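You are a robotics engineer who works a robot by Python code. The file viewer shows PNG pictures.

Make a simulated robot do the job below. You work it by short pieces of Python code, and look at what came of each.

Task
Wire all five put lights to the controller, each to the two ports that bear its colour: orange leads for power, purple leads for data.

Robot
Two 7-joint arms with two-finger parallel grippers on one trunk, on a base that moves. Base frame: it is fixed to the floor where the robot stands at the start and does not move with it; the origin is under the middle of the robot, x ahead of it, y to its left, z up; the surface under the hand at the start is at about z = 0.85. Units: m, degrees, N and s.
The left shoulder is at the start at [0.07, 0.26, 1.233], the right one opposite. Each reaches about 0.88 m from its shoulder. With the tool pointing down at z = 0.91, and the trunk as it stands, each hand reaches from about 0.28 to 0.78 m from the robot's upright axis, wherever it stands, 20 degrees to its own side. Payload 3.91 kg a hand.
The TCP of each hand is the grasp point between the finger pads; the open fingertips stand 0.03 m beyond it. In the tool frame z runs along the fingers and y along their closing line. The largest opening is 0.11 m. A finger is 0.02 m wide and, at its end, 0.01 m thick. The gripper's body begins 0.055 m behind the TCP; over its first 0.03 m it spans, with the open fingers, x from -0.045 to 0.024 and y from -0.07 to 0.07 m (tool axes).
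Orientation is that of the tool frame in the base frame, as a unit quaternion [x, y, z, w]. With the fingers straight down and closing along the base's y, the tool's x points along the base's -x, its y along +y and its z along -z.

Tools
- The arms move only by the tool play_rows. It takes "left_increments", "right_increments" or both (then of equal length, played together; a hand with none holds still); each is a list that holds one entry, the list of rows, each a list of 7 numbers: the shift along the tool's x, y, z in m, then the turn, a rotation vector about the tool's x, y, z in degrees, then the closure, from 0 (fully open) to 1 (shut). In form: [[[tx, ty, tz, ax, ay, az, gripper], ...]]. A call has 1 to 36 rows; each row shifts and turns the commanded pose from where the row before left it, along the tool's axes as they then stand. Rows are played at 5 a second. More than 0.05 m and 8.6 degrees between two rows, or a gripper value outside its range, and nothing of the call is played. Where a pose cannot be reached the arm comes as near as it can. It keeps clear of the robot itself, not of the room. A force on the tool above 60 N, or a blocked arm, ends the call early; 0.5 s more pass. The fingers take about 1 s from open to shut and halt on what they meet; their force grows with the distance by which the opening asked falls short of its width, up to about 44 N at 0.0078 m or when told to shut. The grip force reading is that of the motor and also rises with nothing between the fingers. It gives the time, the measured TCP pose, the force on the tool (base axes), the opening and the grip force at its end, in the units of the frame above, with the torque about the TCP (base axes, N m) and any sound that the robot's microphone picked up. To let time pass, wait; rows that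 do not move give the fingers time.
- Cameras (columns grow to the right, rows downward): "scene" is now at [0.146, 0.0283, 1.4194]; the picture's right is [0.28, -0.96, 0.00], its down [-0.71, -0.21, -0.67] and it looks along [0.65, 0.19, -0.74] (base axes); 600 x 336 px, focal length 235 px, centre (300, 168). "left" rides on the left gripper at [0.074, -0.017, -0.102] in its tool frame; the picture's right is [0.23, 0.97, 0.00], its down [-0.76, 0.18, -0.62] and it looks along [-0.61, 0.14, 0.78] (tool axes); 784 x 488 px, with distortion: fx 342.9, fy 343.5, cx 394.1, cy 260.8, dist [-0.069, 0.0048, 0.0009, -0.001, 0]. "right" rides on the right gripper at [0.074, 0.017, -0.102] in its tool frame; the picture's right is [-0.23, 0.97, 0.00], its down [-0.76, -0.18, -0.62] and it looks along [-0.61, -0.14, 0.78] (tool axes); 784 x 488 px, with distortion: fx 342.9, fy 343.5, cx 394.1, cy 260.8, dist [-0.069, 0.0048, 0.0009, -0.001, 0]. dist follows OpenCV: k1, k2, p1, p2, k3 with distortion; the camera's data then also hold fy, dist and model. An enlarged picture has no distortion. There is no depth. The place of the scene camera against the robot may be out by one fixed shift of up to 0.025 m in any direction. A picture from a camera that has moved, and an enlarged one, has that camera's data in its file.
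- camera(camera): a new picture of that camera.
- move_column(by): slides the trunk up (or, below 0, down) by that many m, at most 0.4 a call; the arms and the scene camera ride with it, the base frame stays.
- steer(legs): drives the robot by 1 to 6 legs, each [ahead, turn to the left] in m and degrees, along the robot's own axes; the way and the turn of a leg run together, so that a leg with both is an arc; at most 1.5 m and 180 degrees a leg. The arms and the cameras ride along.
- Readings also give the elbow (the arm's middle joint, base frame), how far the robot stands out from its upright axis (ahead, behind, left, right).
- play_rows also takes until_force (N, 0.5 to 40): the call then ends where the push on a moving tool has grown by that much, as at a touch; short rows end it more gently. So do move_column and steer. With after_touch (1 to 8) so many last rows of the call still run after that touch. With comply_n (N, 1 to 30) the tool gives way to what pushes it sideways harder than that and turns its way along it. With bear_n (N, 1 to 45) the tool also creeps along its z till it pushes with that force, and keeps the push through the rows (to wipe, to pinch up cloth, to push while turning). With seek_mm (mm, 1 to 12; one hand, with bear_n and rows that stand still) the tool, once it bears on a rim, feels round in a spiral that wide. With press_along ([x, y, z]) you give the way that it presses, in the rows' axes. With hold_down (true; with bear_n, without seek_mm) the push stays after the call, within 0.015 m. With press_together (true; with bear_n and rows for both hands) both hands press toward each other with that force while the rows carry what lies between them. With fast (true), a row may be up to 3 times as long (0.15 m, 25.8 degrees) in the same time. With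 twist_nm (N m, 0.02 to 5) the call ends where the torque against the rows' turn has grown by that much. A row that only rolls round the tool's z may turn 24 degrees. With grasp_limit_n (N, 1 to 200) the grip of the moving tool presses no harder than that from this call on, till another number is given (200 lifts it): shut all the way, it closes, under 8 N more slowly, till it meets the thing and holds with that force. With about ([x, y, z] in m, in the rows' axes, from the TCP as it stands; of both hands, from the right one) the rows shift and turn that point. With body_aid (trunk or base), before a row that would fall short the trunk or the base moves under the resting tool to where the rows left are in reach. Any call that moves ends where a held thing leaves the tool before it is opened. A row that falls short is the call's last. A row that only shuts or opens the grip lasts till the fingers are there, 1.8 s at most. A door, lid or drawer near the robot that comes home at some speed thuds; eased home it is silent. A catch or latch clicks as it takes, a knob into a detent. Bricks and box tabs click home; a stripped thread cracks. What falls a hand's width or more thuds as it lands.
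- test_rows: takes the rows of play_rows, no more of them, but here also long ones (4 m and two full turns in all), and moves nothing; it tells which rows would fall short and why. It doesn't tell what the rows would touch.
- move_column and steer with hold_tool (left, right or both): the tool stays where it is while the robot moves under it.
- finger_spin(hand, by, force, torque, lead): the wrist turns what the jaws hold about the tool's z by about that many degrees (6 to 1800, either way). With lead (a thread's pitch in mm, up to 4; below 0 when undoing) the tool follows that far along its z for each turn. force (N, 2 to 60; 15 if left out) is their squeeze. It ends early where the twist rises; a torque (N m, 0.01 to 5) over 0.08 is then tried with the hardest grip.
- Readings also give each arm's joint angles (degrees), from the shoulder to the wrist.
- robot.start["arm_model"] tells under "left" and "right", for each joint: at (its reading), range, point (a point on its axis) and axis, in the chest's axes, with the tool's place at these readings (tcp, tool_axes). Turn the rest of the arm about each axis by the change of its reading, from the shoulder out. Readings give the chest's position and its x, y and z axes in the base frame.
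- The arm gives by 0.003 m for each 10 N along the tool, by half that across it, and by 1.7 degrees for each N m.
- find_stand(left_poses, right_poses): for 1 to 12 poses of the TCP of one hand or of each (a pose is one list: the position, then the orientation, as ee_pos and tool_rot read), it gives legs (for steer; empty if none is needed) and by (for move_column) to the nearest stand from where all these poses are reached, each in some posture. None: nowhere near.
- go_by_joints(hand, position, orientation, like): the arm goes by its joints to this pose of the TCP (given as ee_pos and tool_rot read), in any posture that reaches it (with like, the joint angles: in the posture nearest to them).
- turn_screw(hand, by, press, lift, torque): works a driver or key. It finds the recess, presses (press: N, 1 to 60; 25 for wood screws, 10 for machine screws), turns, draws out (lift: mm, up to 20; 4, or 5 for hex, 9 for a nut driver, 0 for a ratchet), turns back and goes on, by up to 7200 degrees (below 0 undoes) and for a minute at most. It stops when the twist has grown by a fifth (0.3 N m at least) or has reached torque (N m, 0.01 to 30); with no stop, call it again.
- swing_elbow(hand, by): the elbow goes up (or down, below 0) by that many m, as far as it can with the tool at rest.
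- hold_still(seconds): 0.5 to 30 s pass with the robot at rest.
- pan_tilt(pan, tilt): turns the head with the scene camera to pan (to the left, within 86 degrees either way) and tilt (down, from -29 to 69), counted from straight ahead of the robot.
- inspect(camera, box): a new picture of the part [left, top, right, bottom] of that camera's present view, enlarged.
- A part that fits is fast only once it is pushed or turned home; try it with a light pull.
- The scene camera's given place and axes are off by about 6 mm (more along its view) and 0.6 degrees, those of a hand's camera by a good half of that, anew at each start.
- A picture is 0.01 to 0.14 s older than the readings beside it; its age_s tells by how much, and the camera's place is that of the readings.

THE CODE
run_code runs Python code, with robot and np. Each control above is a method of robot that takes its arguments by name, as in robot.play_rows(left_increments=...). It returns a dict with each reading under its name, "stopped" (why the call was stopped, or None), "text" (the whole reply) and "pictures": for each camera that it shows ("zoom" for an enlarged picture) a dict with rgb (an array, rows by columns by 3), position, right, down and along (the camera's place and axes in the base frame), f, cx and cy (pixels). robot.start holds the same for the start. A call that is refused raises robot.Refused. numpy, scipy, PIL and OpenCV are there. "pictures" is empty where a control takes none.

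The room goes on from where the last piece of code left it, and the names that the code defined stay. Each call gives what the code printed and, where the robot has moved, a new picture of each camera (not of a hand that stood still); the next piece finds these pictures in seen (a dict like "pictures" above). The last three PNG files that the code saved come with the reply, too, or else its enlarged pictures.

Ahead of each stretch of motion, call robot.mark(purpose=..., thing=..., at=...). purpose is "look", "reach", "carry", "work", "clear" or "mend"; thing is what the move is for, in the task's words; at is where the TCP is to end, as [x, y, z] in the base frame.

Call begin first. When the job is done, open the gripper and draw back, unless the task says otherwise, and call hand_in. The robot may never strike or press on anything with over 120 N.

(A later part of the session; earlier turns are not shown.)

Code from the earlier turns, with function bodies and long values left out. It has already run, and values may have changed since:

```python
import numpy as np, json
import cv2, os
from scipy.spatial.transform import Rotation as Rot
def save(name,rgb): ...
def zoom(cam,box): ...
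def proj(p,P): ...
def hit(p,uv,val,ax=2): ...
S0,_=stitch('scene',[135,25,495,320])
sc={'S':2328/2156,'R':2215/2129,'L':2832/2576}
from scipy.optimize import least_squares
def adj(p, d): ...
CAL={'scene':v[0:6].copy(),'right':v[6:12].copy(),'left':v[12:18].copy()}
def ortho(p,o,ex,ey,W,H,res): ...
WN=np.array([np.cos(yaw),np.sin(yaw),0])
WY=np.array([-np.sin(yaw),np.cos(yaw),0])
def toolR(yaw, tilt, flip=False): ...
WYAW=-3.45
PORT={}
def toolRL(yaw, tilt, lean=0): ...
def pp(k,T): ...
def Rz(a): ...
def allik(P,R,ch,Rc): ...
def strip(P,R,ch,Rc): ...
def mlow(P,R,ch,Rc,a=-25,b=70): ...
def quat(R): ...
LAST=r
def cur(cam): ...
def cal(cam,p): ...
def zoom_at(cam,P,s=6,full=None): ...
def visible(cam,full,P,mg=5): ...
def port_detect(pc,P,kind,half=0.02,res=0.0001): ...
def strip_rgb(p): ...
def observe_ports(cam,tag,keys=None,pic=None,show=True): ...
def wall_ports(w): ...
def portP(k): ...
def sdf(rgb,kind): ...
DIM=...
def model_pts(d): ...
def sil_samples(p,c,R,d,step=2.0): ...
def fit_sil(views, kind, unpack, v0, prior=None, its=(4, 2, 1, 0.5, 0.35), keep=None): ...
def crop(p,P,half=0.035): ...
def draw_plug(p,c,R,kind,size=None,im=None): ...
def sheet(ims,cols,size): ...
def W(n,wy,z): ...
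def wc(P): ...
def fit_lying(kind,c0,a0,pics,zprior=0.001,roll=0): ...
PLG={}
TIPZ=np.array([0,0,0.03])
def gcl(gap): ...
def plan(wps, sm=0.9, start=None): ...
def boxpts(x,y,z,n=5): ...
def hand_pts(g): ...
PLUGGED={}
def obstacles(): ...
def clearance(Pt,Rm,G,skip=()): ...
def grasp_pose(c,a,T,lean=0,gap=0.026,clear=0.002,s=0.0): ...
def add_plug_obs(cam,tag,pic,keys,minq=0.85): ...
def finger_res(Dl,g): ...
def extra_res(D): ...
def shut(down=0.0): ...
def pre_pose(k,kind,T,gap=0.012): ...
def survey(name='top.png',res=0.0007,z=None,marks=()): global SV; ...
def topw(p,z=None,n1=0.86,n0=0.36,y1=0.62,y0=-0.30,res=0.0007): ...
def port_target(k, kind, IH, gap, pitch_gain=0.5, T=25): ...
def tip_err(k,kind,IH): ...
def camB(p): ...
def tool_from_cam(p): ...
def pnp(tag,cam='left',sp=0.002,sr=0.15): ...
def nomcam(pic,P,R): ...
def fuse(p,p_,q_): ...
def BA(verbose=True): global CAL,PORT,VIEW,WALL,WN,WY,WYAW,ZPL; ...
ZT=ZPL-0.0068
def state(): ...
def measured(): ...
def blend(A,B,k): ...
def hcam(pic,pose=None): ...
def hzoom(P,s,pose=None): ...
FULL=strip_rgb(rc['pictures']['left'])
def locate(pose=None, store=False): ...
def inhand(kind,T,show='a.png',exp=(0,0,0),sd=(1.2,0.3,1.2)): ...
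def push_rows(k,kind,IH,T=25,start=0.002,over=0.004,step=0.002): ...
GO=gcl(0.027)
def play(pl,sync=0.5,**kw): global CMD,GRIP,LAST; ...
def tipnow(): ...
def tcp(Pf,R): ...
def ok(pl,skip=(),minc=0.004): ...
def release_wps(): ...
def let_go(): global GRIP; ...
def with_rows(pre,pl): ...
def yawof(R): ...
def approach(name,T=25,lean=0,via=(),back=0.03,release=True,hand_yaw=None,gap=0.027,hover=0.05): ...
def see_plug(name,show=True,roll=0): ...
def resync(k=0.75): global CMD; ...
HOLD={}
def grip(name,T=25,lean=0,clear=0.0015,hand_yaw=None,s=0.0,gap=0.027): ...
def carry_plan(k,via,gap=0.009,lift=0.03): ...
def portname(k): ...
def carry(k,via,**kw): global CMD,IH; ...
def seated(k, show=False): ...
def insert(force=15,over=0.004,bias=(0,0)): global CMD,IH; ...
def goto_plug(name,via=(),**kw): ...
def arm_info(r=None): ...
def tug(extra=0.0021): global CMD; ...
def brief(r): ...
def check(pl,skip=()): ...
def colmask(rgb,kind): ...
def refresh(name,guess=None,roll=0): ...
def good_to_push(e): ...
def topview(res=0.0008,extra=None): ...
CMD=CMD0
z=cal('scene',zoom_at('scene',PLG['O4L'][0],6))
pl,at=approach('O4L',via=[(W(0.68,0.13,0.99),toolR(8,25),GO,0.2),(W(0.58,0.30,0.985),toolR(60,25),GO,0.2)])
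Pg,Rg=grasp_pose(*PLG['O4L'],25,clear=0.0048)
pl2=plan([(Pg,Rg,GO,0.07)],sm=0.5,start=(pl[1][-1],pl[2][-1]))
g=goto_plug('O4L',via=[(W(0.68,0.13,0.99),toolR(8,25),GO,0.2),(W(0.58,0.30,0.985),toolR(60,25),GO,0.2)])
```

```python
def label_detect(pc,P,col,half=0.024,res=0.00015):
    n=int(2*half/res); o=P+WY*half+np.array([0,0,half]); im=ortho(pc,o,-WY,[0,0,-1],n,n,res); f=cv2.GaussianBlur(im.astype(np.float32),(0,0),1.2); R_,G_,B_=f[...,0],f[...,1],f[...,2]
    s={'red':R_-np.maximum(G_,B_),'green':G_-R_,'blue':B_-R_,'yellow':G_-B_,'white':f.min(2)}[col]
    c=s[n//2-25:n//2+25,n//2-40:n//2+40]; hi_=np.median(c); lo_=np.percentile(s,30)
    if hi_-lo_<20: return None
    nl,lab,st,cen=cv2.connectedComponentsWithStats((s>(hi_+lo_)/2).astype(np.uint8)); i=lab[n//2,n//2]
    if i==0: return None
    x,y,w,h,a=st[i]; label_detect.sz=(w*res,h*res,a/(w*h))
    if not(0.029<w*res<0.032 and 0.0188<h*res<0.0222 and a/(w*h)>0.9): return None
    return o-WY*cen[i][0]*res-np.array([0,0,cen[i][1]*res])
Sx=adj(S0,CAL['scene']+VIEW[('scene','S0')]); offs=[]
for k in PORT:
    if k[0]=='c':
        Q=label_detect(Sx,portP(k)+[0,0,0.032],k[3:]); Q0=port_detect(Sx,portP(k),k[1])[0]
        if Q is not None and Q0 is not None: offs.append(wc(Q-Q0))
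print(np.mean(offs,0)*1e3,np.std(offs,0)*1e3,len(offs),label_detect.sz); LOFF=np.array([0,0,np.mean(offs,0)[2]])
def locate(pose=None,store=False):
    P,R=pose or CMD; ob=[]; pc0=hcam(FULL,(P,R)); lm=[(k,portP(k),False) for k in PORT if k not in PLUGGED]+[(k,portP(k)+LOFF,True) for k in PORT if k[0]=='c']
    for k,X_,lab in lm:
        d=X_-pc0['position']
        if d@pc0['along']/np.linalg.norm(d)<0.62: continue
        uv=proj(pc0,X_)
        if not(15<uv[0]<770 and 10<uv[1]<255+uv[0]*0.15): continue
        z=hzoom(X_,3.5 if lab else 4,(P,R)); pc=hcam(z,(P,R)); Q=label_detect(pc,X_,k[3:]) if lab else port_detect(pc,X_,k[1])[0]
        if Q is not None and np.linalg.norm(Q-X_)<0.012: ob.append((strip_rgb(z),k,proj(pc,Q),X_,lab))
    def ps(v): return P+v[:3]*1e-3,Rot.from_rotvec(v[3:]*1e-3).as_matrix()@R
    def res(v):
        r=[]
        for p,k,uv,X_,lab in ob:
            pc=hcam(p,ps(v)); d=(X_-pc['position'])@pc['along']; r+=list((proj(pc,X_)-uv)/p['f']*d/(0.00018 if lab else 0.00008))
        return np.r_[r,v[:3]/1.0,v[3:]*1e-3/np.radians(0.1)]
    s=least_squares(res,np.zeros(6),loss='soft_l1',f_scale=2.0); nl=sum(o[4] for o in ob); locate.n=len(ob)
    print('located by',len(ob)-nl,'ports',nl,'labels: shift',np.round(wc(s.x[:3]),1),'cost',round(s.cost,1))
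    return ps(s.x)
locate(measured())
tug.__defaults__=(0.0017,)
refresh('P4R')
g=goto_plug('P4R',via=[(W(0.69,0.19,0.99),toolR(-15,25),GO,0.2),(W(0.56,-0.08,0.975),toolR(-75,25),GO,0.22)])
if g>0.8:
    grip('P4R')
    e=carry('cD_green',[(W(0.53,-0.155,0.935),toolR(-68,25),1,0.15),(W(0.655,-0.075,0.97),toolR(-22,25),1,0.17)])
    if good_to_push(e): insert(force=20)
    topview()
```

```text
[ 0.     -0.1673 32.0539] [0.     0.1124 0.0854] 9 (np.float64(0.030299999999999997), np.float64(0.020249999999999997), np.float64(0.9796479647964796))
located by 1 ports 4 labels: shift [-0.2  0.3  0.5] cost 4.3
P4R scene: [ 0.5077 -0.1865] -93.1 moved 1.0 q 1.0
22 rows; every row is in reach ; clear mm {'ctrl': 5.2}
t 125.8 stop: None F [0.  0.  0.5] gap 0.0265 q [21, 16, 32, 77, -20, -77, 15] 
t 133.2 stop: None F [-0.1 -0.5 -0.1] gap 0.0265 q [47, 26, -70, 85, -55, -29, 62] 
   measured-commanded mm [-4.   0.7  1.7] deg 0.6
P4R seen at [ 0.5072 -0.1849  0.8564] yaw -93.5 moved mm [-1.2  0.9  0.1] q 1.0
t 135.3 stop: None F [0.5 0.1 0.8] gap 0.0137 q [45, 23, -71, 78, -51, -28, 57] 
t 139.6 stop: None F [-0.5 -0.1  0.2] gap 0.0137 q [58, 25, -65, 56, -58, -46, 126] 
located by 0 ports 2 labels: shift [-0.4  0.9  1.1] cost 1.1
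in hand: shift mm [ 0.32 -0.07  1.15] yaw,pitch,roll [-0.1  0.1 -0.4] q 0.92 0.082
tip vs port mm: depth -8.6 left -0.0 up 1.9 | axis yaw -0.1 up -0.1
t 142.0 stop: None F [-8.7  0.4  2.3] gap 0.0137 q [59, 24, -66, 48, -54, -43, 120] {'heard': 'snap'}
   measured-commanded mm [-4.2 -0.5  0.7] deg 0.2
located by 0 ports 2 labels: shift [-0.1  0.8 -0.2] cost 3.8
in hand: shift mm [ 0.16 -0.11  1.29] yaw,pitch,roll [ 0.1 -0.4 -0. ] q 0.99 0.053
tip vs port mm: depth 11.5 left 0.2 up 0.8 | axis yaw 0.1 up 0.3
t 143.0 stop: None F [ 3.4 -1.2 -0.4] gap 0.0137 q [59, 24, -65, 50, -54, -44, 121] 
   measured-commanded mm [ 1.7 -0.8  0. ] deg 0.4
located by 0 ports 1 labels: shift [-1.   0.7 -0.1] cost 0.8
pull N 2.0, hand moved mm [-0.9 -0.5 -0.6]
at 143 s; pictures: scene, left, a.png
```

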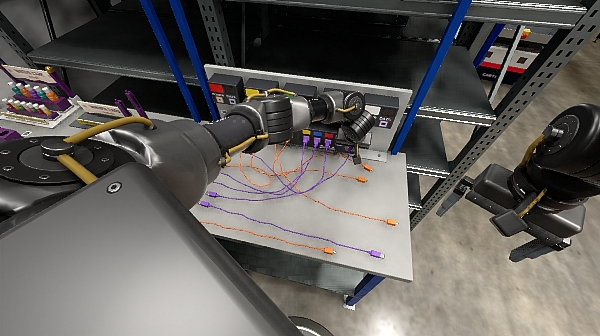

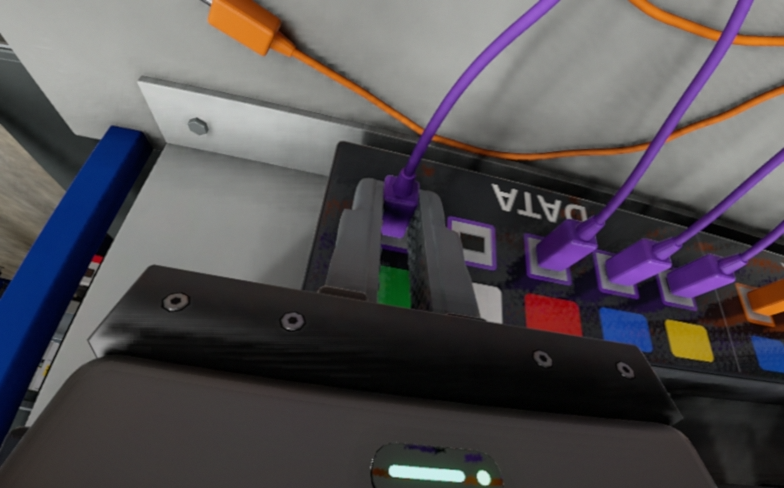

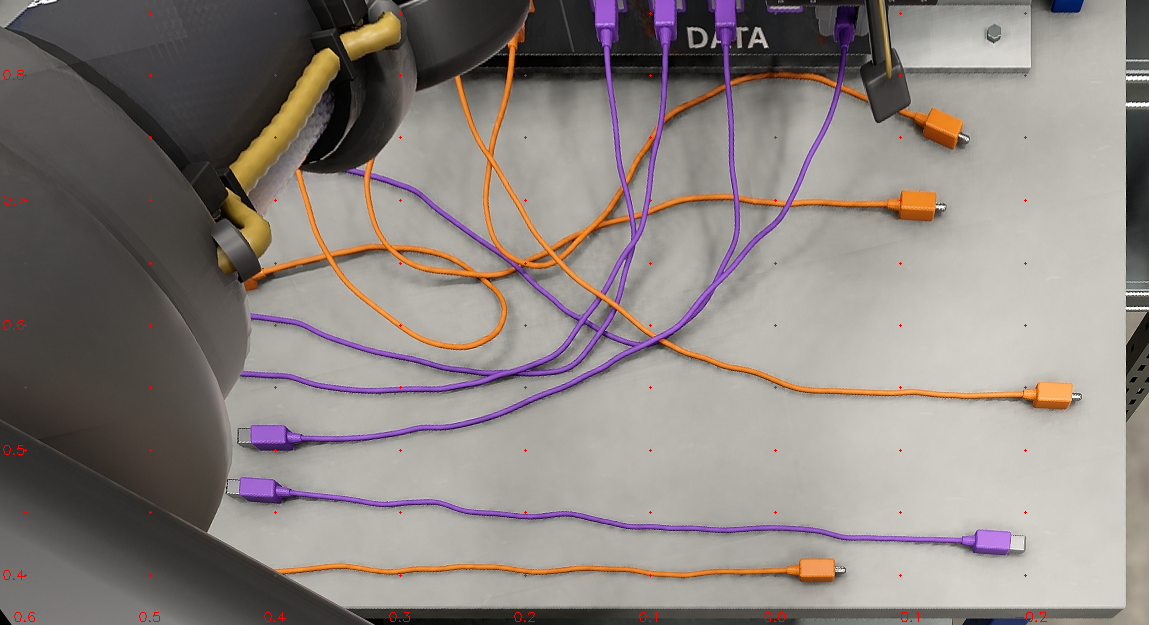

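```python
def label_detect(pc,P,col,half=0.024,res=0.00015):
    n=int(2*half/res); o=P+WY*half+np.array([0,0,half]); im=ortho(pc,o,-WY,[0,0,-1],n,n,res); f=cv2.GaussianBlur(im.astype(np.float32),(0,0),1.2); R_,G_,B_=f[...,0],f[...,1],f[...,2]
    s={'red':R_-np.maximum(G_,B_),'green':G_-R_,'blue':B_-R_,'yellow':G_-B_,'white':f.min(2)}[col]
    c=s[n//2-25:n//2+25,n//2-40:n//2+40]; hi_=np.median(c); lo_=np.percentile(s,30)
    if hi_-lo_<20: return None
    m=cv2.morphologyEx((s>lo_+0.42*(hi_-lo_)).astype(np.uint8),cv2.MORPH_CLOSE,np.ones((7,7),np.uint8))
    nl,lab,st,cen=cv2.connectedComponentsWithStats(m); i=lab[n//2,n//2]
    if i==0: return None
    x,y,w,h,a=st[i]
    if not(0.0295<w*res<0.0325 and 0.0192<h*res<0.0222 and a/(w*h)>0.88): return None
    return o-WY*(x+w/2-0.5)*res-np.array([0,0,(y+h/2-0.5)*res])
def plug_mark(k,pose):
    kind='O' if k[1]=='P' else 'P'; c0=portP(k)-WN*0.0143; z=hzoom(c0,5,pose); zc=hcam(z,pose); Rw=Rot.from_euler('z',WYAW,degrees=True).as_matrix(); zk=crop(zc,c0,0.025)
    if zk is None: zk=zc
    def un(v): return c0+Rw@v[:3]*1e-3,Rw@Rot.from_euler('ZYX',v[3:]*3,degrees=True).as_matrix(),DIM[kind]
    v,g,md=fit_sil([(zk,sdf(zk['rgb'],kind)+0.7)],kind,un,np.zeros(6),prior=lambda v:np.r_[v[:3]/1.5,v[3]*3/1,v[4]*3/1,v[5]*3/6],its=(2,1,0.4))
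    return (strip_rgb(z),k,proj(zc,un(v)[0]),c0,2) if g>0.85 else None
def locate(pose=None,store=False):
    P,R=pose or CMD; ob=[]; pc0=hcam(FULL,(P,R)); lm=[(k,portP(k),0) for k in PORT if k not in PLUGGED]+[(k,portP(k)+LOFF,1) for k in PORT if k[0]=='c']
    def inview(X_):
        d=X_-pc0['position']
        if d@pc0['along']/np.linalg.norm(d)<0.62: return False
        uv=proj(pc0,X_); return 15<uv[0]<770 and 10<uv[1]<255+uv[0]*0.15
    for k,X_,lab in lm:
        if not inview(X_): continue
        z=hzoom(X_,3.5 if lab else 4,(P,R)); pc=hcam(z,(P,R)); Q=label_detect(pc,X_,k[3:]) if lab else port_detect(pc,X_,k[1])[0]
        if Q is not None and np.linalg.norm(Q-X_)<0.012: ob.append((strip_rgb(z),k,proj(pc,Q),X_,lab))
    if sum(o[4]==0 for o in ob)<3:
        ks=sorted([k for k in PLUGGED if inview(portP(k)) and 0.03<np.linalg.norm(portP(k)-(P+R@TIPZ))<0.22],key=lambda k:np.linalg.norm(portP(k)-P))[:4]
        ob+=[o for o in (plug_mark(k,(P,R)) for k in ks) if o]
    def ps(v): return P+v[:3]*1e-3,Rot.from_rotvec(v[3:]*1e-3).as_matrix()@R
    def res(v):
        r=[]
        for p,k,uv,X_,lab in ob:
            pc=hcam(p,ps(v)); d=(X_-pc['position'])@pc['along']; r+=list((proj(pc,X_)-uv)/p['f']*d/(0.00008,0.0002,0.0003)[lab])
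        return np.r_[r,v[:3]/1.0,v[3:]*1e-3/np.radians(0.1)]
    s=least_squares(res,np.zeros(6),loss='soft_l1',f_scale=2.0); locate.n=len(ob)
    print('located by',[sum(o[4]==i for o in ob) for i in range(3)],'shift',np.round(wc(s.x[:3]),1),'cost',round(s.cost,1))
    return ps(s.x)
def carry_plan(k,via,gap=0.009,lift=0.03,rise=0.004,out=0.035):
    kind=HOLD['name'][0]; T=HOLD['T']; Pi,Ri=pre_pose(k,kind,T,gap); Pi=Pi-np.array([0,0,HOLD['exp'][2]*1e-3]); R=CMD[1]
    up=-R[:,2]*0.5+np.array([0,0,0.5])
    return plan([(tipnow()+up*lift,R,1,0.1)]+list(via)+[(Pi-WN*out+[0,0,rise],Ri,1,0.18),(Pi,Ri,1,0.08)]),tcp(Pi,Ri)
locate(measured())
refresh('P5R')
g=goto_plug('P5R',via=[(W(0.68,-0.055,0.985),toolR(-22,25),GO,0.2),(W(0.49,-0.12,0.965),toolR(-78,25),GO,0.22)])
if g>0.8:
    grip('P5R')
    e=carry('cD_white',[(W(0.46,-0.14,0.935),toolR(-70,25),1,0.15),(W(0.63,-0.04,0.975),toolR(-22,25),1,0.19)],rise=0.02,out=0.025)
    if good_to_push(e): insert(force=20)
    topview()
```

```text
located by [0, 1, 3] shift [-0.7  1.1 -0.4] cost 3.4
P5R scene: [ 0.4253 -0.1723] -97.1 moved 1.1 q 1.0
22 rows; every row is in reach ; clear mm {'ctrl': 6.6}
t 143.9 stop: None F [ 0.2 -0.1 -0.5] gap 0.0265 q [59, 24, -66, 49, -54, -44, 121] 
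t 148.5 stop: None F [ 0.3 -0.8 -0.2] gap 0.0265 q [44, 27, -76, 98, -54, -36, 69] 
   measured-commanded mm [-0.1  0.6 -0.3] deg 0.6
P5R seen at [ 0.4258 -0.1718  0.8564] yaw -97.9 moved mm [-0.3 -0.3  0.1] q 0.94
t 150.5 stop: None F [-0.2 -1.2 -0.2] gap 0.0138 q [42, 25, -77, 91, -49, -34, 62] 
t 154.7 stop: None F [-0.3 -0.3 -0.6] gap 0.0138 q [59, 32, -73, 62, -57, -41, 131] 
   measured-commanded mm [ 0.6 -1.7 -1.6] deg 0.4
located by [0, 2, 3] shift [-0.2 -0.4 -0.2] cost 2.4
in hand: shift mm [-0.52 -0.01  0.91] yaw,pitch,roll [ 0.1 -0.2  0. ] q 0.89 0.09
tip vs port mm: depth -9.5 left -1.7 up -1.7 | axis yaw -0.1 up -0.0
t 157.2 stop: None F [-9.3  0.5  1.1] gap 0.0138 q [61, 30, -73, 54, -55, -37, 126] {'heard': 'snap'}
   measured-commanded mm [-3.3  0.6 -0. ] deg 0.7
located by [0, 3, 4] shift [ 0.  -0.4  0.6] cost 4.9
in hand: shift mm [-0.53  0.02  0.91] yaw,pitch,roll [ 0.2 -0.3  0. ] q 1.0 0.046
tip vs port mm: depth 12.5 left 0.1 up 0.2 | axis yaw -0.0 up -0.4
t 158.1 stop: None F [0.8 2.3 0.3] gap 0.0138 q [60, 30, -73, 56, -55, -38, 127] 
   measured-commanded mm [ 1.9  0.2 -0.3] deg 0.3
located by [0, 3, 4] shift [-0.4 -0.2  0.6] cost 5.4
pull N 0.6, hand moved mm [-0.2 -0.1 -0.3]
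at 158 s; pictures: scene, left, a.png
```

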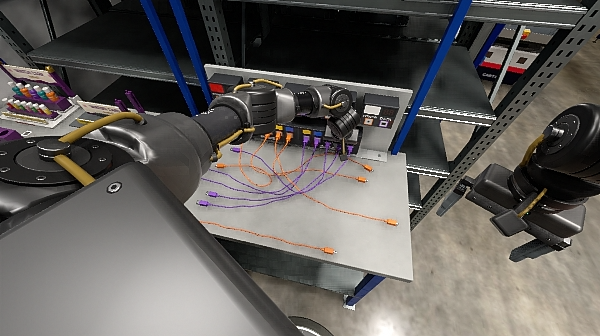

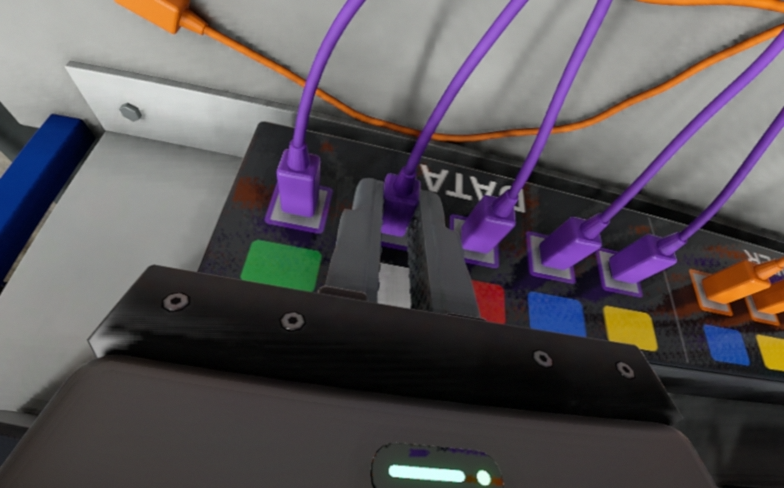

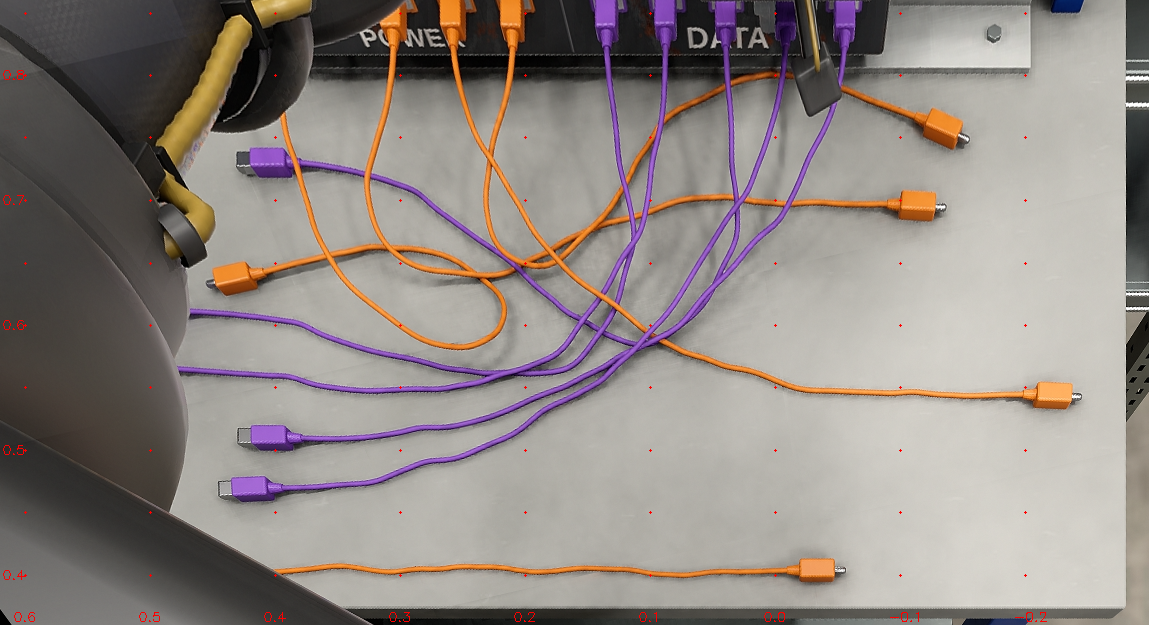

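```python
im=refresh('O1R',guess=(0.757,-0.133,-112)); im2=refresh('O2R',guess=(0.695,-0.113,-93)); save('a.png',np.hstack([im,im2]))
ch=np.array(LAST['chest position']); Rc=Rot.from_euler('z',-32.1,degrees=True).as_matrix()
c,a=PLG['O1R']
for T in (15,20,25):
    print('T',T,'lP_blue',strip(*pp('lP_blue',T),ch,Rc))
    for lean in (-8,-12,-16):
        for dy in (0,8):
            Pg,Rg=grasp_pose(c,a+dy,T,lean); cl=clearance([Pg-Rg@TIPZ],[Rg],[GO]); cl.pop('table',0)
            print(T,lean,dy,cl,round(mlow(Pg-Rg@TIPZ,Rg,ch,Rc,-25,110)))
```

```text
O1R scene: [ 0.755  -0.1334] -117.7 moved 2.0 q 0.85
O2R scene: [ 0.6937 -0.1132] -97.6 moved 1.3 q 0.8
T 15 lP_blue ....023332222210.............222.............0012344421.....
15 -8 0 {'ctrl': -4.0, 'lblue': 6.4, 'lwhite': 1.0, 'plug_cD_white': 9.5} 0
15 -8 8 {'ctrl': 6.0, 'lblue': 1.4, 'lwhite': 5.8, 'plug_cD_white': 10.8} 0
15 -12 0 {'ctrl': 1.9, 'lblue': 3.4, 'lwhite': 4.2, 'plug_cD_white': 8.7} 0
15 -12 8 {'ctrl': 8.3, 'lblue': 14.9, 'lwhite': 13.2, 'plug_cD_white': 11.3} 0
15 -16 0 {'ctrl': 8.0, 'lblue': 15.0, 'lwhite': 13.5, 'plug_cD_white': 8.0} 17
15 -16 8 {'ctrl': 7.3, 'plug_cD_white': 11.4} 24
T 20 lP_blue .....2322211111110............33............01123443210.....
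20 -8 0 {'ctrl': -9.1, 'lblue': -11.4, 'lwhite': -2.7, 'plug_cD_red': 17.8, 'plug_cD_green': 15.4, 'plug_cD_white': 2.3} 0
20 -8 8 {'ctrl': 0.4, 'lblue': -6.1, 'lwhite': 5.6, 'plug_cD_green': 18.1, 'plug_cD_white': 2.7} 0
20 -12 0 {'ctrl': -3.1, 'lblue': -6.6, 'lwhite': 9.8, 'plug_cD_red': 14.2, 'plug_cD_green': 15.6, 'plug_cD_white': 1.5} 0
20 -12 8 {'ctrl': 0.3, 'lblue': 7.1, 'lwhite': 17.9, 'plug_cD_green': 18.8, 'plug_cD_white': 3.6} 0
20 -16 0 {'ctrl': 2.3, 'lblue': 5.1, 'plug_cD_red': 10.5, 'plug_cD_green': 17.8, 'plug_cD_white': 1.6} 0
20 -16 8 {'ctrl': -1.2, 'lblue': 16.2, 'plug_cD_red': 19.7, 'plug_cD_green': 19.7, 'plug_cD_white': 4.8} 23
T 25 lP_blue .....122111000001110...........4...........011234432110.....
25 -8 0 {'ctrl': -14.3, 'lblue': -28.2, 'lwhite': -0.5, 'plug_cD_red': 6.8, 'plug_cD_green': 7.1, 'plug_cD_white': -3.3} 0
25 -8 8 {'ctrl': -8.1, 'lblue': -12.4, 'lwhite': 0.6, 'plug_cD_red': 9.5, 'plug_cD_green': 13.0, 'plug_cD_white': -3.3} 0
25 -12 0 {'ctrl': -8.0, 'lblue': -16.7, 'lwhite': 2.7, 'plug_cD_red': 4.5, 'plug_cD_green': 7.5, 'plug_cD_white': -3.6} 0
25 -12 8 {'ctrl': -7.0, 'lblue': 0.5, 'lwhite': 12.6, 'plug_cD_red': 8.7, 'plug_cD_green': 12.2, 'plug_cD_white': -2.8} 0
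25 -16 0 {'ctrl': -3.1, 'lblue': -4.1, 'lwhite': 14.3, 'plug_cD_red': 2.2, 'plug_cD_green': 10.9, 'plug_cD_white': -3.4} 0
25 -16 8 {'ctrl': -5.7, 'lblue': 13.6, 'plug_cD_red': 8.3, 'plug_cD_green': 11.8, 'plug_cD_white': -1.3} 20
at 158 s; pictures: a.png
```

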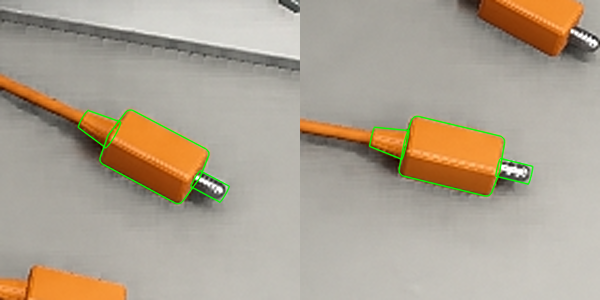

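```python
print(LAST['chest position'],LAST['chest axes'],LAST['trunk travel left (down, up)'])
def strip2(P,R,ch,Rc):
    Q,m,sw,E=allik(P,R,ch,Rc); s=''
    for a in range(-60,180,8):
        k=(sw>=a)&(sw<a+8); s+=('.' if not k.any() else str(min(9,int(m[k].max()/4))))
    return s
print(' '*16+'-60     0')
for k in ('lP_red','lD_red','lP_yellow','lD_yellow','lP_green','lD_green','lP_blue','lD_blue','lP_white','lD_white'):
    print('%10s'%k,' | '.join(strip2(*pp(k,T),ch,Rc) for T in (15,25,35)))
for dz in (0,-0.03,-0.06):
    Pg,Rg=grasp_pose(c,a+10,15,-16); print(dz,strip2(Pg-Rg@TIPZ,Rg,ch+[0,0,dz],Rc),strip2(*pp('lP_blue',15),ch+[0,0,dz],Rc))
```

```text
[-0.0002, 0.0006, 1.4129] [[0.8467, -0.532, 0.0], [0.532, 0.8467, -0.0004], [0.0002, 0.0003, 1.0]] [-0.923, 0.017]
                -60     0
    lP_red 011245445321000000123457500000 | 012355652100011223456894122221 | 347777743222334567899994444321
    lD_red .....1330........0123467301110 | ....1551......0123457892122221 | 123767631111233456799991333321
 lP_yellow .....1221.........0235662.0000 | .....344.......012356784011111 | 000156620.00122346789972111111
 lD_yellow .....1222.........013456300000 | .....3440.......01245774001110 | 0...16650..0012345678984.01110
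  lP_green .....02221........01245640.... | ......444........12356652..0.. | 10....3660...011234677651..0..
  lD_green ......2221.........1235541.... | ......1442.......012455430.... | 2100..05650..0012345665420....
   lP_blue .......22..........01344420... | ........4........012344310.... | 1211000266620001122444320.....
   lD_blue .......331........001234320... | 0......0440......012343210.... | 0121111367773111122343210.....
  lP_white 122335554565432211111223442... | 11112346656642211122334320.... | .012334577778643333343210.....
  lD_white 3333444556677766554443......45 | 112234456677765433333344320... | .011234567778876544444320.....
0 4444555665544.3............44. .......22..........01344420...
-0.03 3334455667777665544433..762..0 ......1111..........123432....
-0.06 233344566778887777677889740... ......0000..........0134320...
at 158 s; pictures: none, as the robot has not moved
```

```python
def dry(*legs):
    # legs: lists of waypoints, chained; tests reach with long rows
    st=CMD; rows=[]; cl={}
    for wps in legs:
        pl=plan(wps,start=st); st=(pl[1][-1],pl[2][-1]); idx=sorted(set(list(range(0,len(pl[1]),3))+[len(pl[1])-1])); Pt,Rm=pl[1][idx],pl[2][idx]
        rows+=[[*map(float,Rm[i].T@(Pt[i+1]-Pt[i])),*map(float,np.degrees(Rot.from_matrix(Rm[i].T@Rm[i+1]).as_rotvec())),0.8] for i in range(len(idx)-1)]
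        for k,v in clearance(*pl[1:],skip=('table','plug_%s'%HOLD.get('port'))).items(): cl[k]=min(v,cl.get(k,99))
    print(len(rows),robot.test_rows(left_increments=[rows])['text'],{k:v for k,v in cl.items() if v<12})
c,a=PLG['O1R']; Pg,Rg=grasp_pose(c,a+10,15,-16,clear=0.0005); Pp=Pg-Rg[:,2]*0.03
via1=[(W(0.68,-0.06,0.985),toolRL(-35,20,-4),GO,0.2),(W(0.70,-0.115,0.94),toolRL(-100,15,-14),GO,0.15)]
Pi,Ri=pre_pose('lP_blue','O',15,0.009)
via2=[(W(0.715,-0.13,0.915),toolRL(-98,15,-12),1,0.12),(W(0.675,-0.10,0.98),toolR(-55,15),1,0.15),(W(0.68,-0.01,1.045),toolR(-15,15),1,0.15)]
dry(release_wps()+via1+[(Pp,Rg,GO,0.1)],[(Pg,Rg,GO,0.1)],[(Pg-Rg[:,2]*0.025,Rg,1,0.1)]+via2+[(Pi-WN*0.035,Ri,1,0.15),(Pi,Ri,1,0.1)],[(Pi+WN*0.02,Ri,1,0.1)])
```

```text
19 every row is in reach {'ctrl': 4.0, 'lblue': 2.8, 'lwhite': 11.7}
at 158 s; pictures: scene
```

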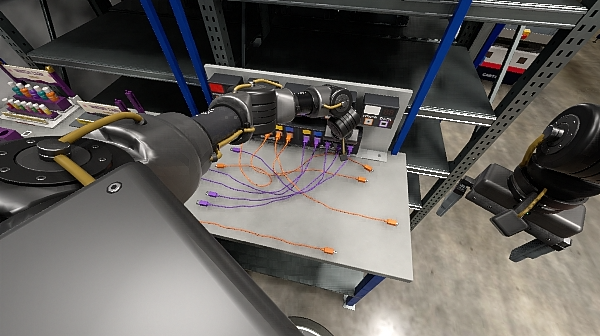

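```python
g=goto_plug('O1R',via=via1,T=15,lean=-16,hand_yaw=a+10,hover=0.02); arm_info()
z=hzoom(PLG['O1R'][0],4); cc,aa=PLG['O1R']; save('a.png',draw_plug(hcam(z),cc,Rot.from_euler('z',aa,degrees=True).as_matrix(),'O')[:,100:684])
```

```text
22 rows; every row is in reach ; clear mm {'ctrl': 4.0}
t 159.0 stop: None F [-0.2  0.7 -0.9] gap 0.0267 q [60, 30, -73, 56, -55, -38, 127] 
t 163.3 stop: None F [ 0.6  0.3 -0.6] gap 0.0267 q [66, 17, -94, 34, -44, 2, 28] 
   measured-commanded mm [-1.4 -1.8 -1.5] deg 0.3
O1R seen at [ 0.7551 -0.1322  0.8564] yaw -117.7 moved mm [0.1 1.2 0.1] q 0.91
elbow [0.522 0.102 1.263] w5 [ 0.688 -0.031  1.164] w6 [ 0.704 -0.055  1.092] fk err 1.5
at 163 s; pictures: scene, left, a.png
```

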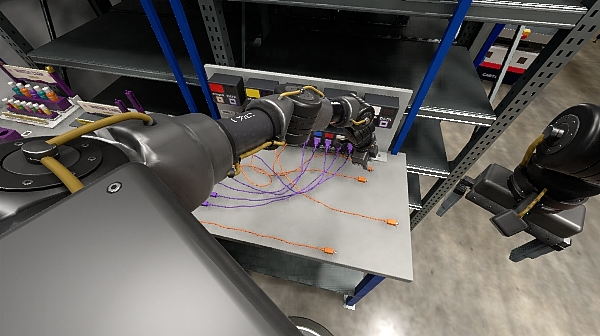

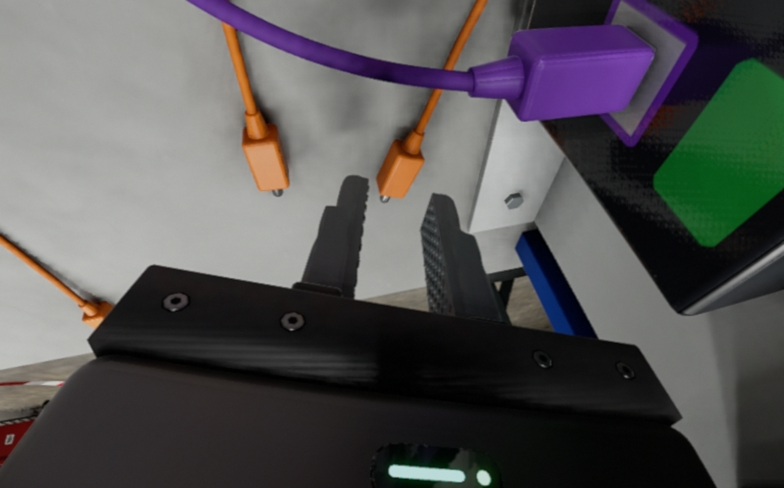

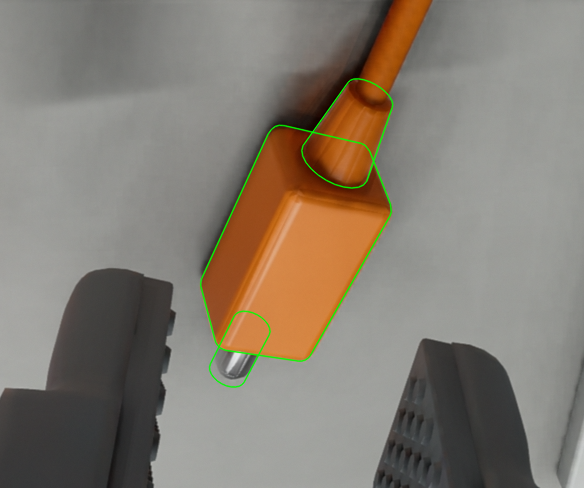

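```python
def grip(name,T=25,lean=0,clear=0.0015,hand_yaw=None,s=0.0,gap=0.027,guard=False,skip=()):
    c,a=PLG[name]; a=a if hand_yaw is None else hand_yaw
    Pg,Rg=grasp_pose(c,a,T,lean,gap=gap,clear=clear,s=s); pl=plan([(Pg,Rg,gcl(gap),0.07)],sm=0.5); ok(pl,skip)
    robot.mark(purpose='reach',thing=('orange' if name[0]=='O' else 'purple')+' plug on the bench',at=tcp(Pg,Rg))
    shut_=[[0.,0,0,0,0,0,1.],[0.,0,0,0,0,0,1.]]
    if guard:
        play(pl,sync=0,until_force=5)
        if np.linalg.norm(tipnow()-Pg)>0.005: raise RuntimeError('stopped early %s'%(wc(tipnow()-Pg)*1e3))
        Pg=tipnow(); play(shut_,sync=0)
    else: play(pl[0]+[[0.,0,0,0,0,0,gcl(gap)]]+shut_,sync=0)
    HOLD.update(name=name,T=T,exp=(-s*1e3,0,(c[2]-Pg[2])*1e3+abs(lean)*0.0))
    if not 0.0115<LAST['left_finger_gap']<0.0155: raise RuntimeError('grip gap %s'%LAST['left_finger_gap'])
grip('O1R',T=15,lean=-16,clear=0.0005,hand_yaw=a+10,guard=True)
IH=inhand('O',15,exp=HOLD['exp'],sd=(2,0.3,2))
```

```text
4 rows; every row is in reach ; clear mm {'ctrl': 5.6}
t 165.4 stop: None F [1.1 0.7 3.5] gap 0.027 q [65, 5, -122, 12, -31, 25, 45] 
   measured-commanded mm [2.4 0.4 2.1] deg 0.4
t 166.7 stop: None F [0.6 0.1 0.7] gap 0.0 q [65, 6, -119, 13, -33, 23, 42] 
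Traceback (most recent call last):
  File "code55", line 14, in <module>
    grip('O1R',T=15,lean=-16,clear=0.0005,hand_yaw=a+10,guard=True)
    ~~~~^^^^^^^^^^^^^^^^^^^^^^^^^^^^^^^^^^^^^^^^^^^^^^^^^^^^^^^^^^^
  File "code55", line 13, in grip
    if not 0.0115<LAST['left_finger_gap']<0.0155: raise RuntimeError('grip gap %s'%LAST['left_finger_gap'])
                                                  ^^^^^^^^^^^^^^^^^^^^^^^^^^^^^^^^^^^^^^^^^^^^^^^^^^^^^^^^^
RuntimeError: grip gap 0.0
at 167 s; pictures: scene, left
```

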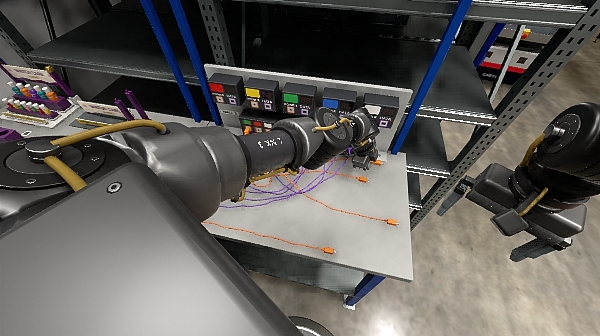

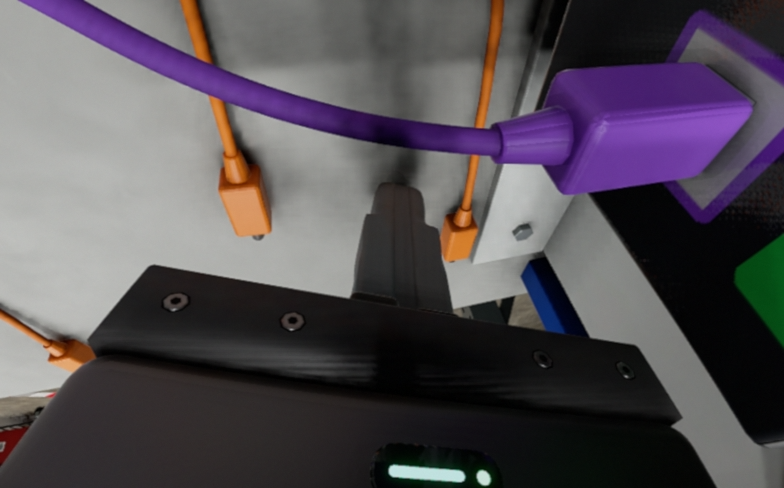

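```python
resync(0.8); print(wc(tipnow()))
pc=hcam(FULL); c1=hit(pc,(459,238),ZPL); c2=hit(pc,(468,205),ZPL); print(wc(c1),wc(c2))
PLG['O1R']=(c1,np.degrees(np.arctan2(*(c1-c2)[[1,0]]))); see_plug('O1R',show=False)
z=hzoom(PLG['O1R'][0],3); cc,aa=PLG['O1R']; im=draw_plug(hcam(z),cc,Rot.from_euler('z',aa,degrees=True).as_matrix(),'O')[:,150:634]
zr=cal('right',zoom_at('right',cc,4)); 
save('a.png',np.hstack([im,zr['rgb']]))
```

```text
[ 0.7547 -0.1314  0.8587]
[ 0.7904 -0.1686  0.8563] [ 0.7912 -0.1421  0.8563]
O1R seen at [ 0.7892 -0.1669  0.8564] yaw -95.6 moved mm [-1.2  1.6  0.1] q 0.95
at 167 s; pictures: a.png
```

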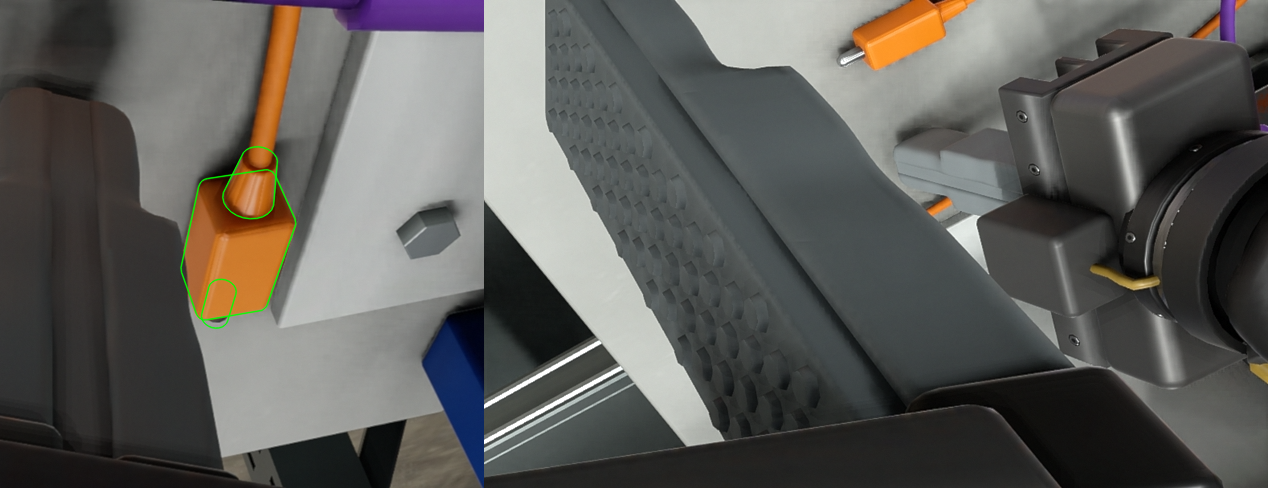

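```python
cO,aO=PLG['O1R']
def sweep_pose(T,yaw,cplug,back=0.0):
    R=toolR(yaw,T); f=np.array([np.cos(np.radians(yaw)),np.sin(np.radians(yaw)),0]); t=np.radians(T)
    zc=ZT+0.0075+0.01*np.sin(t)     # lowest corner 7.5 mm above the bench
    s=0.0072+0.01*np.cos(t)+(0.0137-0.0075)*np.tan(t)+back
    P=cplug+f*s; P[2]=zc; return P,R
for dz in (-0.08,-0.11,-0.14):
    c2=ch+[0,0,dz]; print('dz',dz)
    for T in (30,40):
        P,R=sweep_pose(T,WYAW,cO,0.005); print('  sweep',T,strip2(P-R@TIPZ,R,c2,Rc),clearance([P-R@TIPZ],[R],[gcl(0.008)]))
    for T in (18,25):
        P,R=grasp_pose(W(0.725,-0.172,ZPL),-88,T); print('  grasp',T,strip2(P-R@TIPZ,R,c2,Rc),'blue',strip2(*pp('lP_blue',T),c2,Rc),'white',strip2(*pp('lP_white',T),c2,Rc),clearance([P-R@TIPZ],[R],[GO],skip=('table',)))
z=adj(S0,CAL['scene']+VIEW[('scene','S0')]); print('foot corner',wc(hit(z,np.array((1675,752))*sc['S'],ZT+0.004)),'bolt',wc(hit(z,np.array((1623,709))*sc['S'],ZT+0.009)))
print(wc(hit(hcam(hzoom(cO,3)),(281+150,325),ZT+0.004)))
save('a.png',np.zeros((8,8,3)))
```

```text
dz -0.08
  sweep 30 .............................. {'table': 7.5, 'foot': 2.0}
  sweep 40 2333344455566677766555443..... {'table': 7.5, 'foot': 2.0}
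  grasp 18 333344555666544...........5544 blue ......0000..........023321.... white .......022...........013320... {}
  grasp 25 223344556676655444.....8843..0 blue ......11111.........133210.... white ........33..........012210.... {}
dz -0.11
  sweep 30 ..334444556666655443.......... {'table': 7.5, 'foot': 2.0}
  sweep 40 12223344556677788777776666531. {'table': 7.5, 'foot': 2.0}
  grasp 18 233334556666655543.......7543. blue .....................03321.... white .......111...........012320... {}
  grasp 25 222334556666655544445699620... blue ......00000.........022210.... white .......0221.........012210.... {}
dz -0.14
  sweep 30 22333444566677776655444....... {'table': 7.5, 'foot': 2.0}
  sweep 40 1122334456677888888887775420.. {'table': 7.5, 'foot': 2.0}
  grasp 18 22333445566655444444....851... blue .....................02321.... white .......000............01321... {}
  grasp 25 22233455665443333334579952.... blue .....................12210.... white .......0110..........01210.... {}
foot corner [ 0.8073 -0.2032  0.8535] bolt [ 0.8295 -0.1728  0.8585]
[ 0.8064 -0.2041  0.8535]
at 167 s; pictures: a.png
```

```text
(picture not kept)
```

```python
GS=gcl(0.010); Ps,Rs=sweep_pose(35,aO+90,cO,0.005)
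pl=plan([(tipnow()-CMD[1][:,2]*0.04,CMD[1],GS,0.12),(W(0.70,-0.135,0.95),toolRL(-85,20,-8),GS,0.15),(W(0.70,-0.16,1.01),toolR(aO+90,35),GS,0.15)]); ok(pl)
robot.mark(purpose='mend',thing='orange plug that slid to the wall',at=tcp(Ps,Rs))
play(pl)
def column(by,hold=None):
    global LAST,CMD
    LAST=robot.move_column(by=by,**({'hold_tool':hold} if hold else {})); brief(LAST); CMD=measured(); print('chest',LAST['chest position'],'tip',wc(tipnow()))
column(-0.10); arm_info()
see_plug('O1R'); cO,aO=PLG['O1R']
Ps,Rs=sweep_pose(35,aO+90,cO,0.005); Pe,Re=sweep_pose(35,7,W(0.722,-0.172,ZPL)); Pe[2]-=0.003; Pe=Pe+WN*0.002
Pm=Ps-WN*0.014-[0,0,0.003]
dry([(Ps-WN*0.015+[0,0,0.035],Rs,GS,0.12),(Ps+[0,0,0.012],Rs,GS,0.08)],[(Ps,Rs,GS,0.03)],[(Pm,Rs,GS,0.04),(Pe,Re,GS,0.05)])
```

```text
18 rows; every row is in reach ; clear mm {'ctrl': 5.4}
t 170.4 stop: None F [-0.5 -0.4  0.2] gap 0.0101 q [66, 16, -72, 69, -75, -58, 154] 
t 172.2 stop: None F [ 0.  -0.2 -0.1] gap 0.0101 q [66, 16, -74, 69, -74, -58, 155] 
chest [-0.0017, 0.0002, 1.3154] tip [ 0.6991 -0.1576  0.912 ]
elbow [0.522 0.095 1.173] w5 [ 0.598 -0.126  1.16 ] w6 [ 0.572 -0.153  1.092] fk err 2.0
O1R seen at [ 0.7894 -0.1665  0.8563] yaw -96.7 moved mm [0.2 0.4 0. ] q 0.77
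9 every row is in reach {'foot': 1.3}
at 172 s; pictures: scene, right, left, a.png
```

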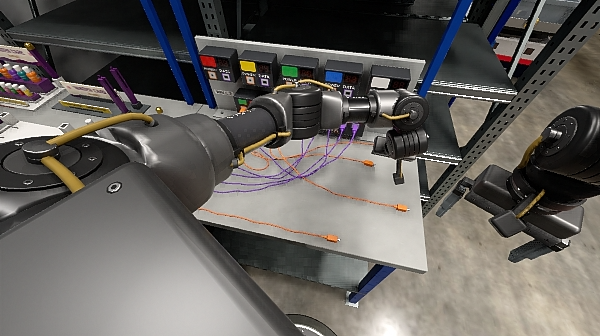

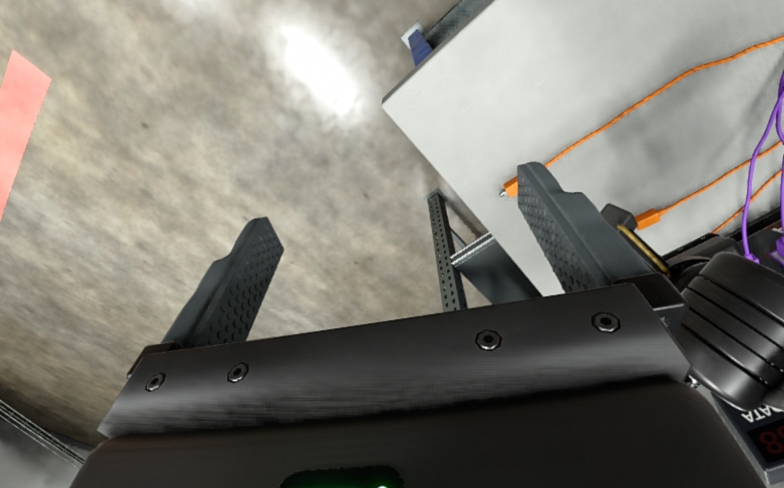

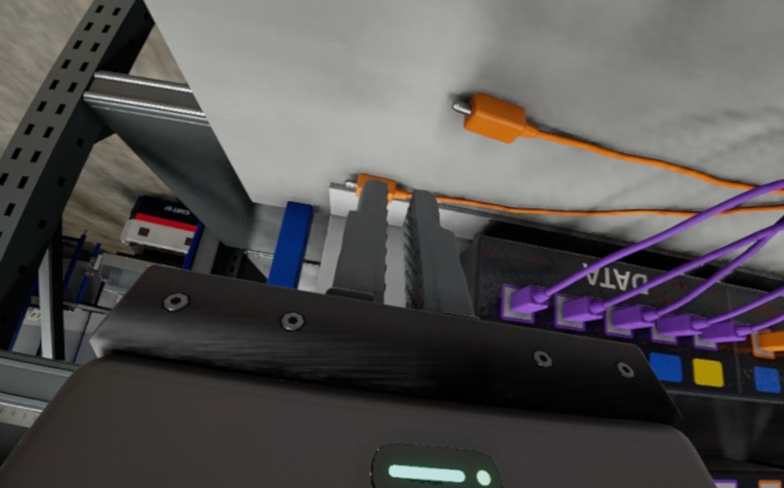

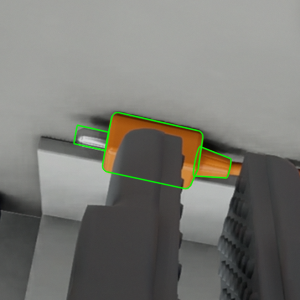

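```python
robot.mark(purpose='mend',thing='sweep the orange plug out from the wall',at=tcp(Pe,Re))
play(plan([(Ps-WN*0.02+[0,0,0.035],Rs,GS,0.12),(Ps+[0,0,0.014],Rs,GS,0.08)])); resync(0.7)
r=play(plan([(Ps,Rs,GS,0.03),(Pm,Rs,GS,0.04),(Pe,Re,GS,0.05)],sm=0.5),until_force=8)
print(wc(tipnow()),wc(Pe)); save('a.png',zoom('left',[300,120,500,245])['rgb'])
```

```text
t 174.3 stop: None F [ 0.1 -0.3  0.6] gap 0.0101 q [70, 5, -80, 25, -42, -36, 117] 
t 178.3 stop: None F [ 0.1  0.2 -0.4] gap 0.0101 q [66, 6, -76, 40, -55, -55, 142] 
[ 0.7437 -0.1686  0.8597] [ 0.7434 -0.1685  0.8597]
at 178 s; pictures: scene, left, a.png
```

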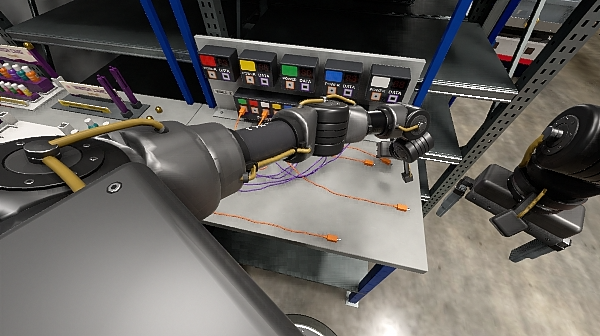

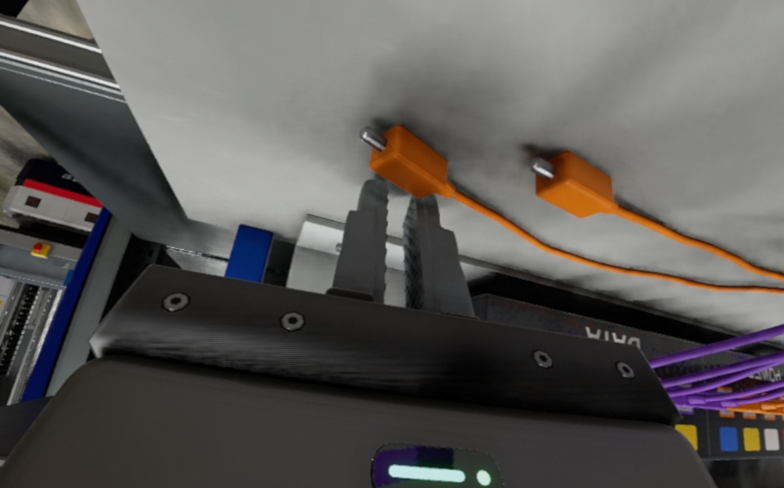

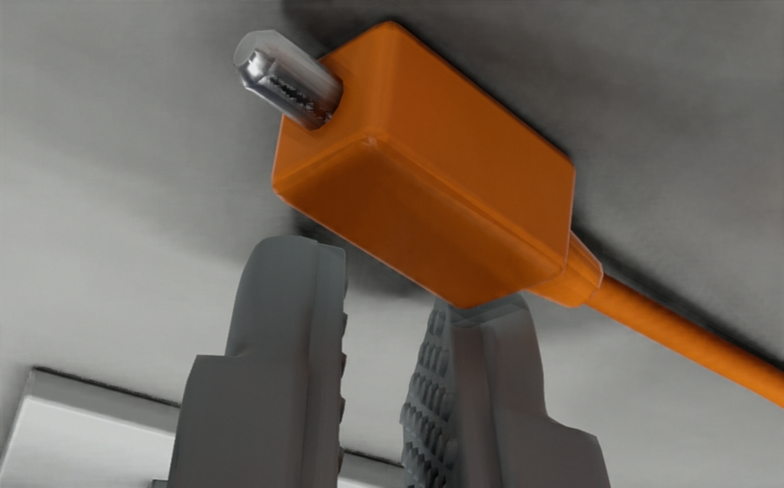

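```python
z=zoom('left',[300,120,500,245]); zc=hcam(z); t1=hit(zc,(255,55),ZPL); t2=hit(zc,(590,285),ZPL); d=(t1-t2)/np.linalg.norm(t1-t2)
PLG['O1R']=(t1-d*0.0235,np.degrees(np.arctan2(d[1],d[0]))); see_plug('O1R'); cO,aO=PLG['O1R']
c2=np.array(LAST['chest position'])
for T in (15,18,21,25):
    for dy in (0,6):
        P,R=grasp_pose(cO,aO+dy,T); print(T,dy,strip2(P-R@TIPZ,R,c2,Rc),clearance([P-R@TIPZ],[R],[GO],skip=('table',)))
```

```text
O1R seen at [ 0.7146 -0.1748  0.8564] yaw -116.0 moved mm [-0.6 -1.7  0.1] q 0.93
15 0 44444455554.33................ {'lwhite': 0.4, 'plug_cD_green': 12.4}
15 6 333344455554................01 {'lwhite': 9.4, 'plug_cD_green': 12.4}
18 0 44444455544.................00 {'lwhite': -4.3, 'plug_cD_green': 6.0}
18 6 333444555544...............122 {'lwhite': 5.9, 'plug_cD_green': 6.0}
21 0 44444555544................001 {'ctrl': 18.7, 'lwhite': -8.9, 'plug_cD_green': -0.5}
21 6 3334445555544.............1333 {'lwhite': 2.5, 'plug_cD_green': -0.5}
25 0 44444555443................122 {'ctrl': 15.6, 'lwhite': -7.4, 'plug_cD_green': -3.7, 'plug_cD_white': 16.8}
25 6 333445555544..............4454 {'lblue': 13.7, 'lwhite': 2.4, 'plug_cD_green': 0.3, 'plug_cD_white': 18.8}
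at 178 s; pictures: a.png
```

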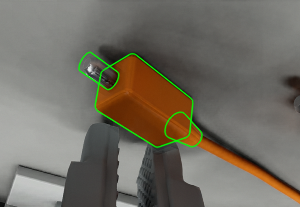

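```python
robot.mark(purpose='mend',thing='sweep the orange plug out from the wall',at=tcp(Pe-WN*0.016,Re))
play(plan([(tipnow()-WN*0.017+WY*0.001,toolR(12,35),GS,0.04)],sm=0.5),sync=0)
PLG['O1R']=(cO-WN*0.01,aO+14); see_plug('O1R',show=False); see_plug('O1R'); cO,aO=PLG['O1R']
for T in (18,21,25):
    for dy in (0,6):
        P,R=grasp_pose(cO,aO+dy,T); print(T,dy,strip2(P-R@TIPZ,R,c2,Rc),clearance([P-R@TIPZ],[R],[GO],skip=('table',)))
```

```text
t 179.5 stop: None F [0.2 0.7 0.4] gap 0.0101 q [64, 4, -72, 40, -59, -60, 148] 
O1R seen at [ 0.6995 -0.1773  0.8567] yaw -119.4 moved mm [-5.1 -2.5  0.4] q 0.92
O1R seen at [ 0.6995 -0.1773  0.8567] yaw -119.3 moved mm [-0.   0.   0.4] q 0.92
18 0 33334445555433.............112 {'lwhite': 5.7, 'plug_cD_green': 6.7}
18 6 3333444555554.............2444 {'lwhite': 15.4, 'plug_cD_green': 9.6}
21 0 33344455554.4..............223 {'lwhite': 0.5, 'plug_cD_green': -0.5}
21 6 3333445555554.............4554 {'lwhite': 11.4, 'plug_cD_green': 6.1}
25 0 33344455554...............1333 {'lwhite': -5.2, 'plug_cD_green': -5.4}
25 6 3333445556544............4654. {'lwhite': 7.8, 'plug_cD_green': 4.4}
at 180 s; pictures: scene, left, a.png
```

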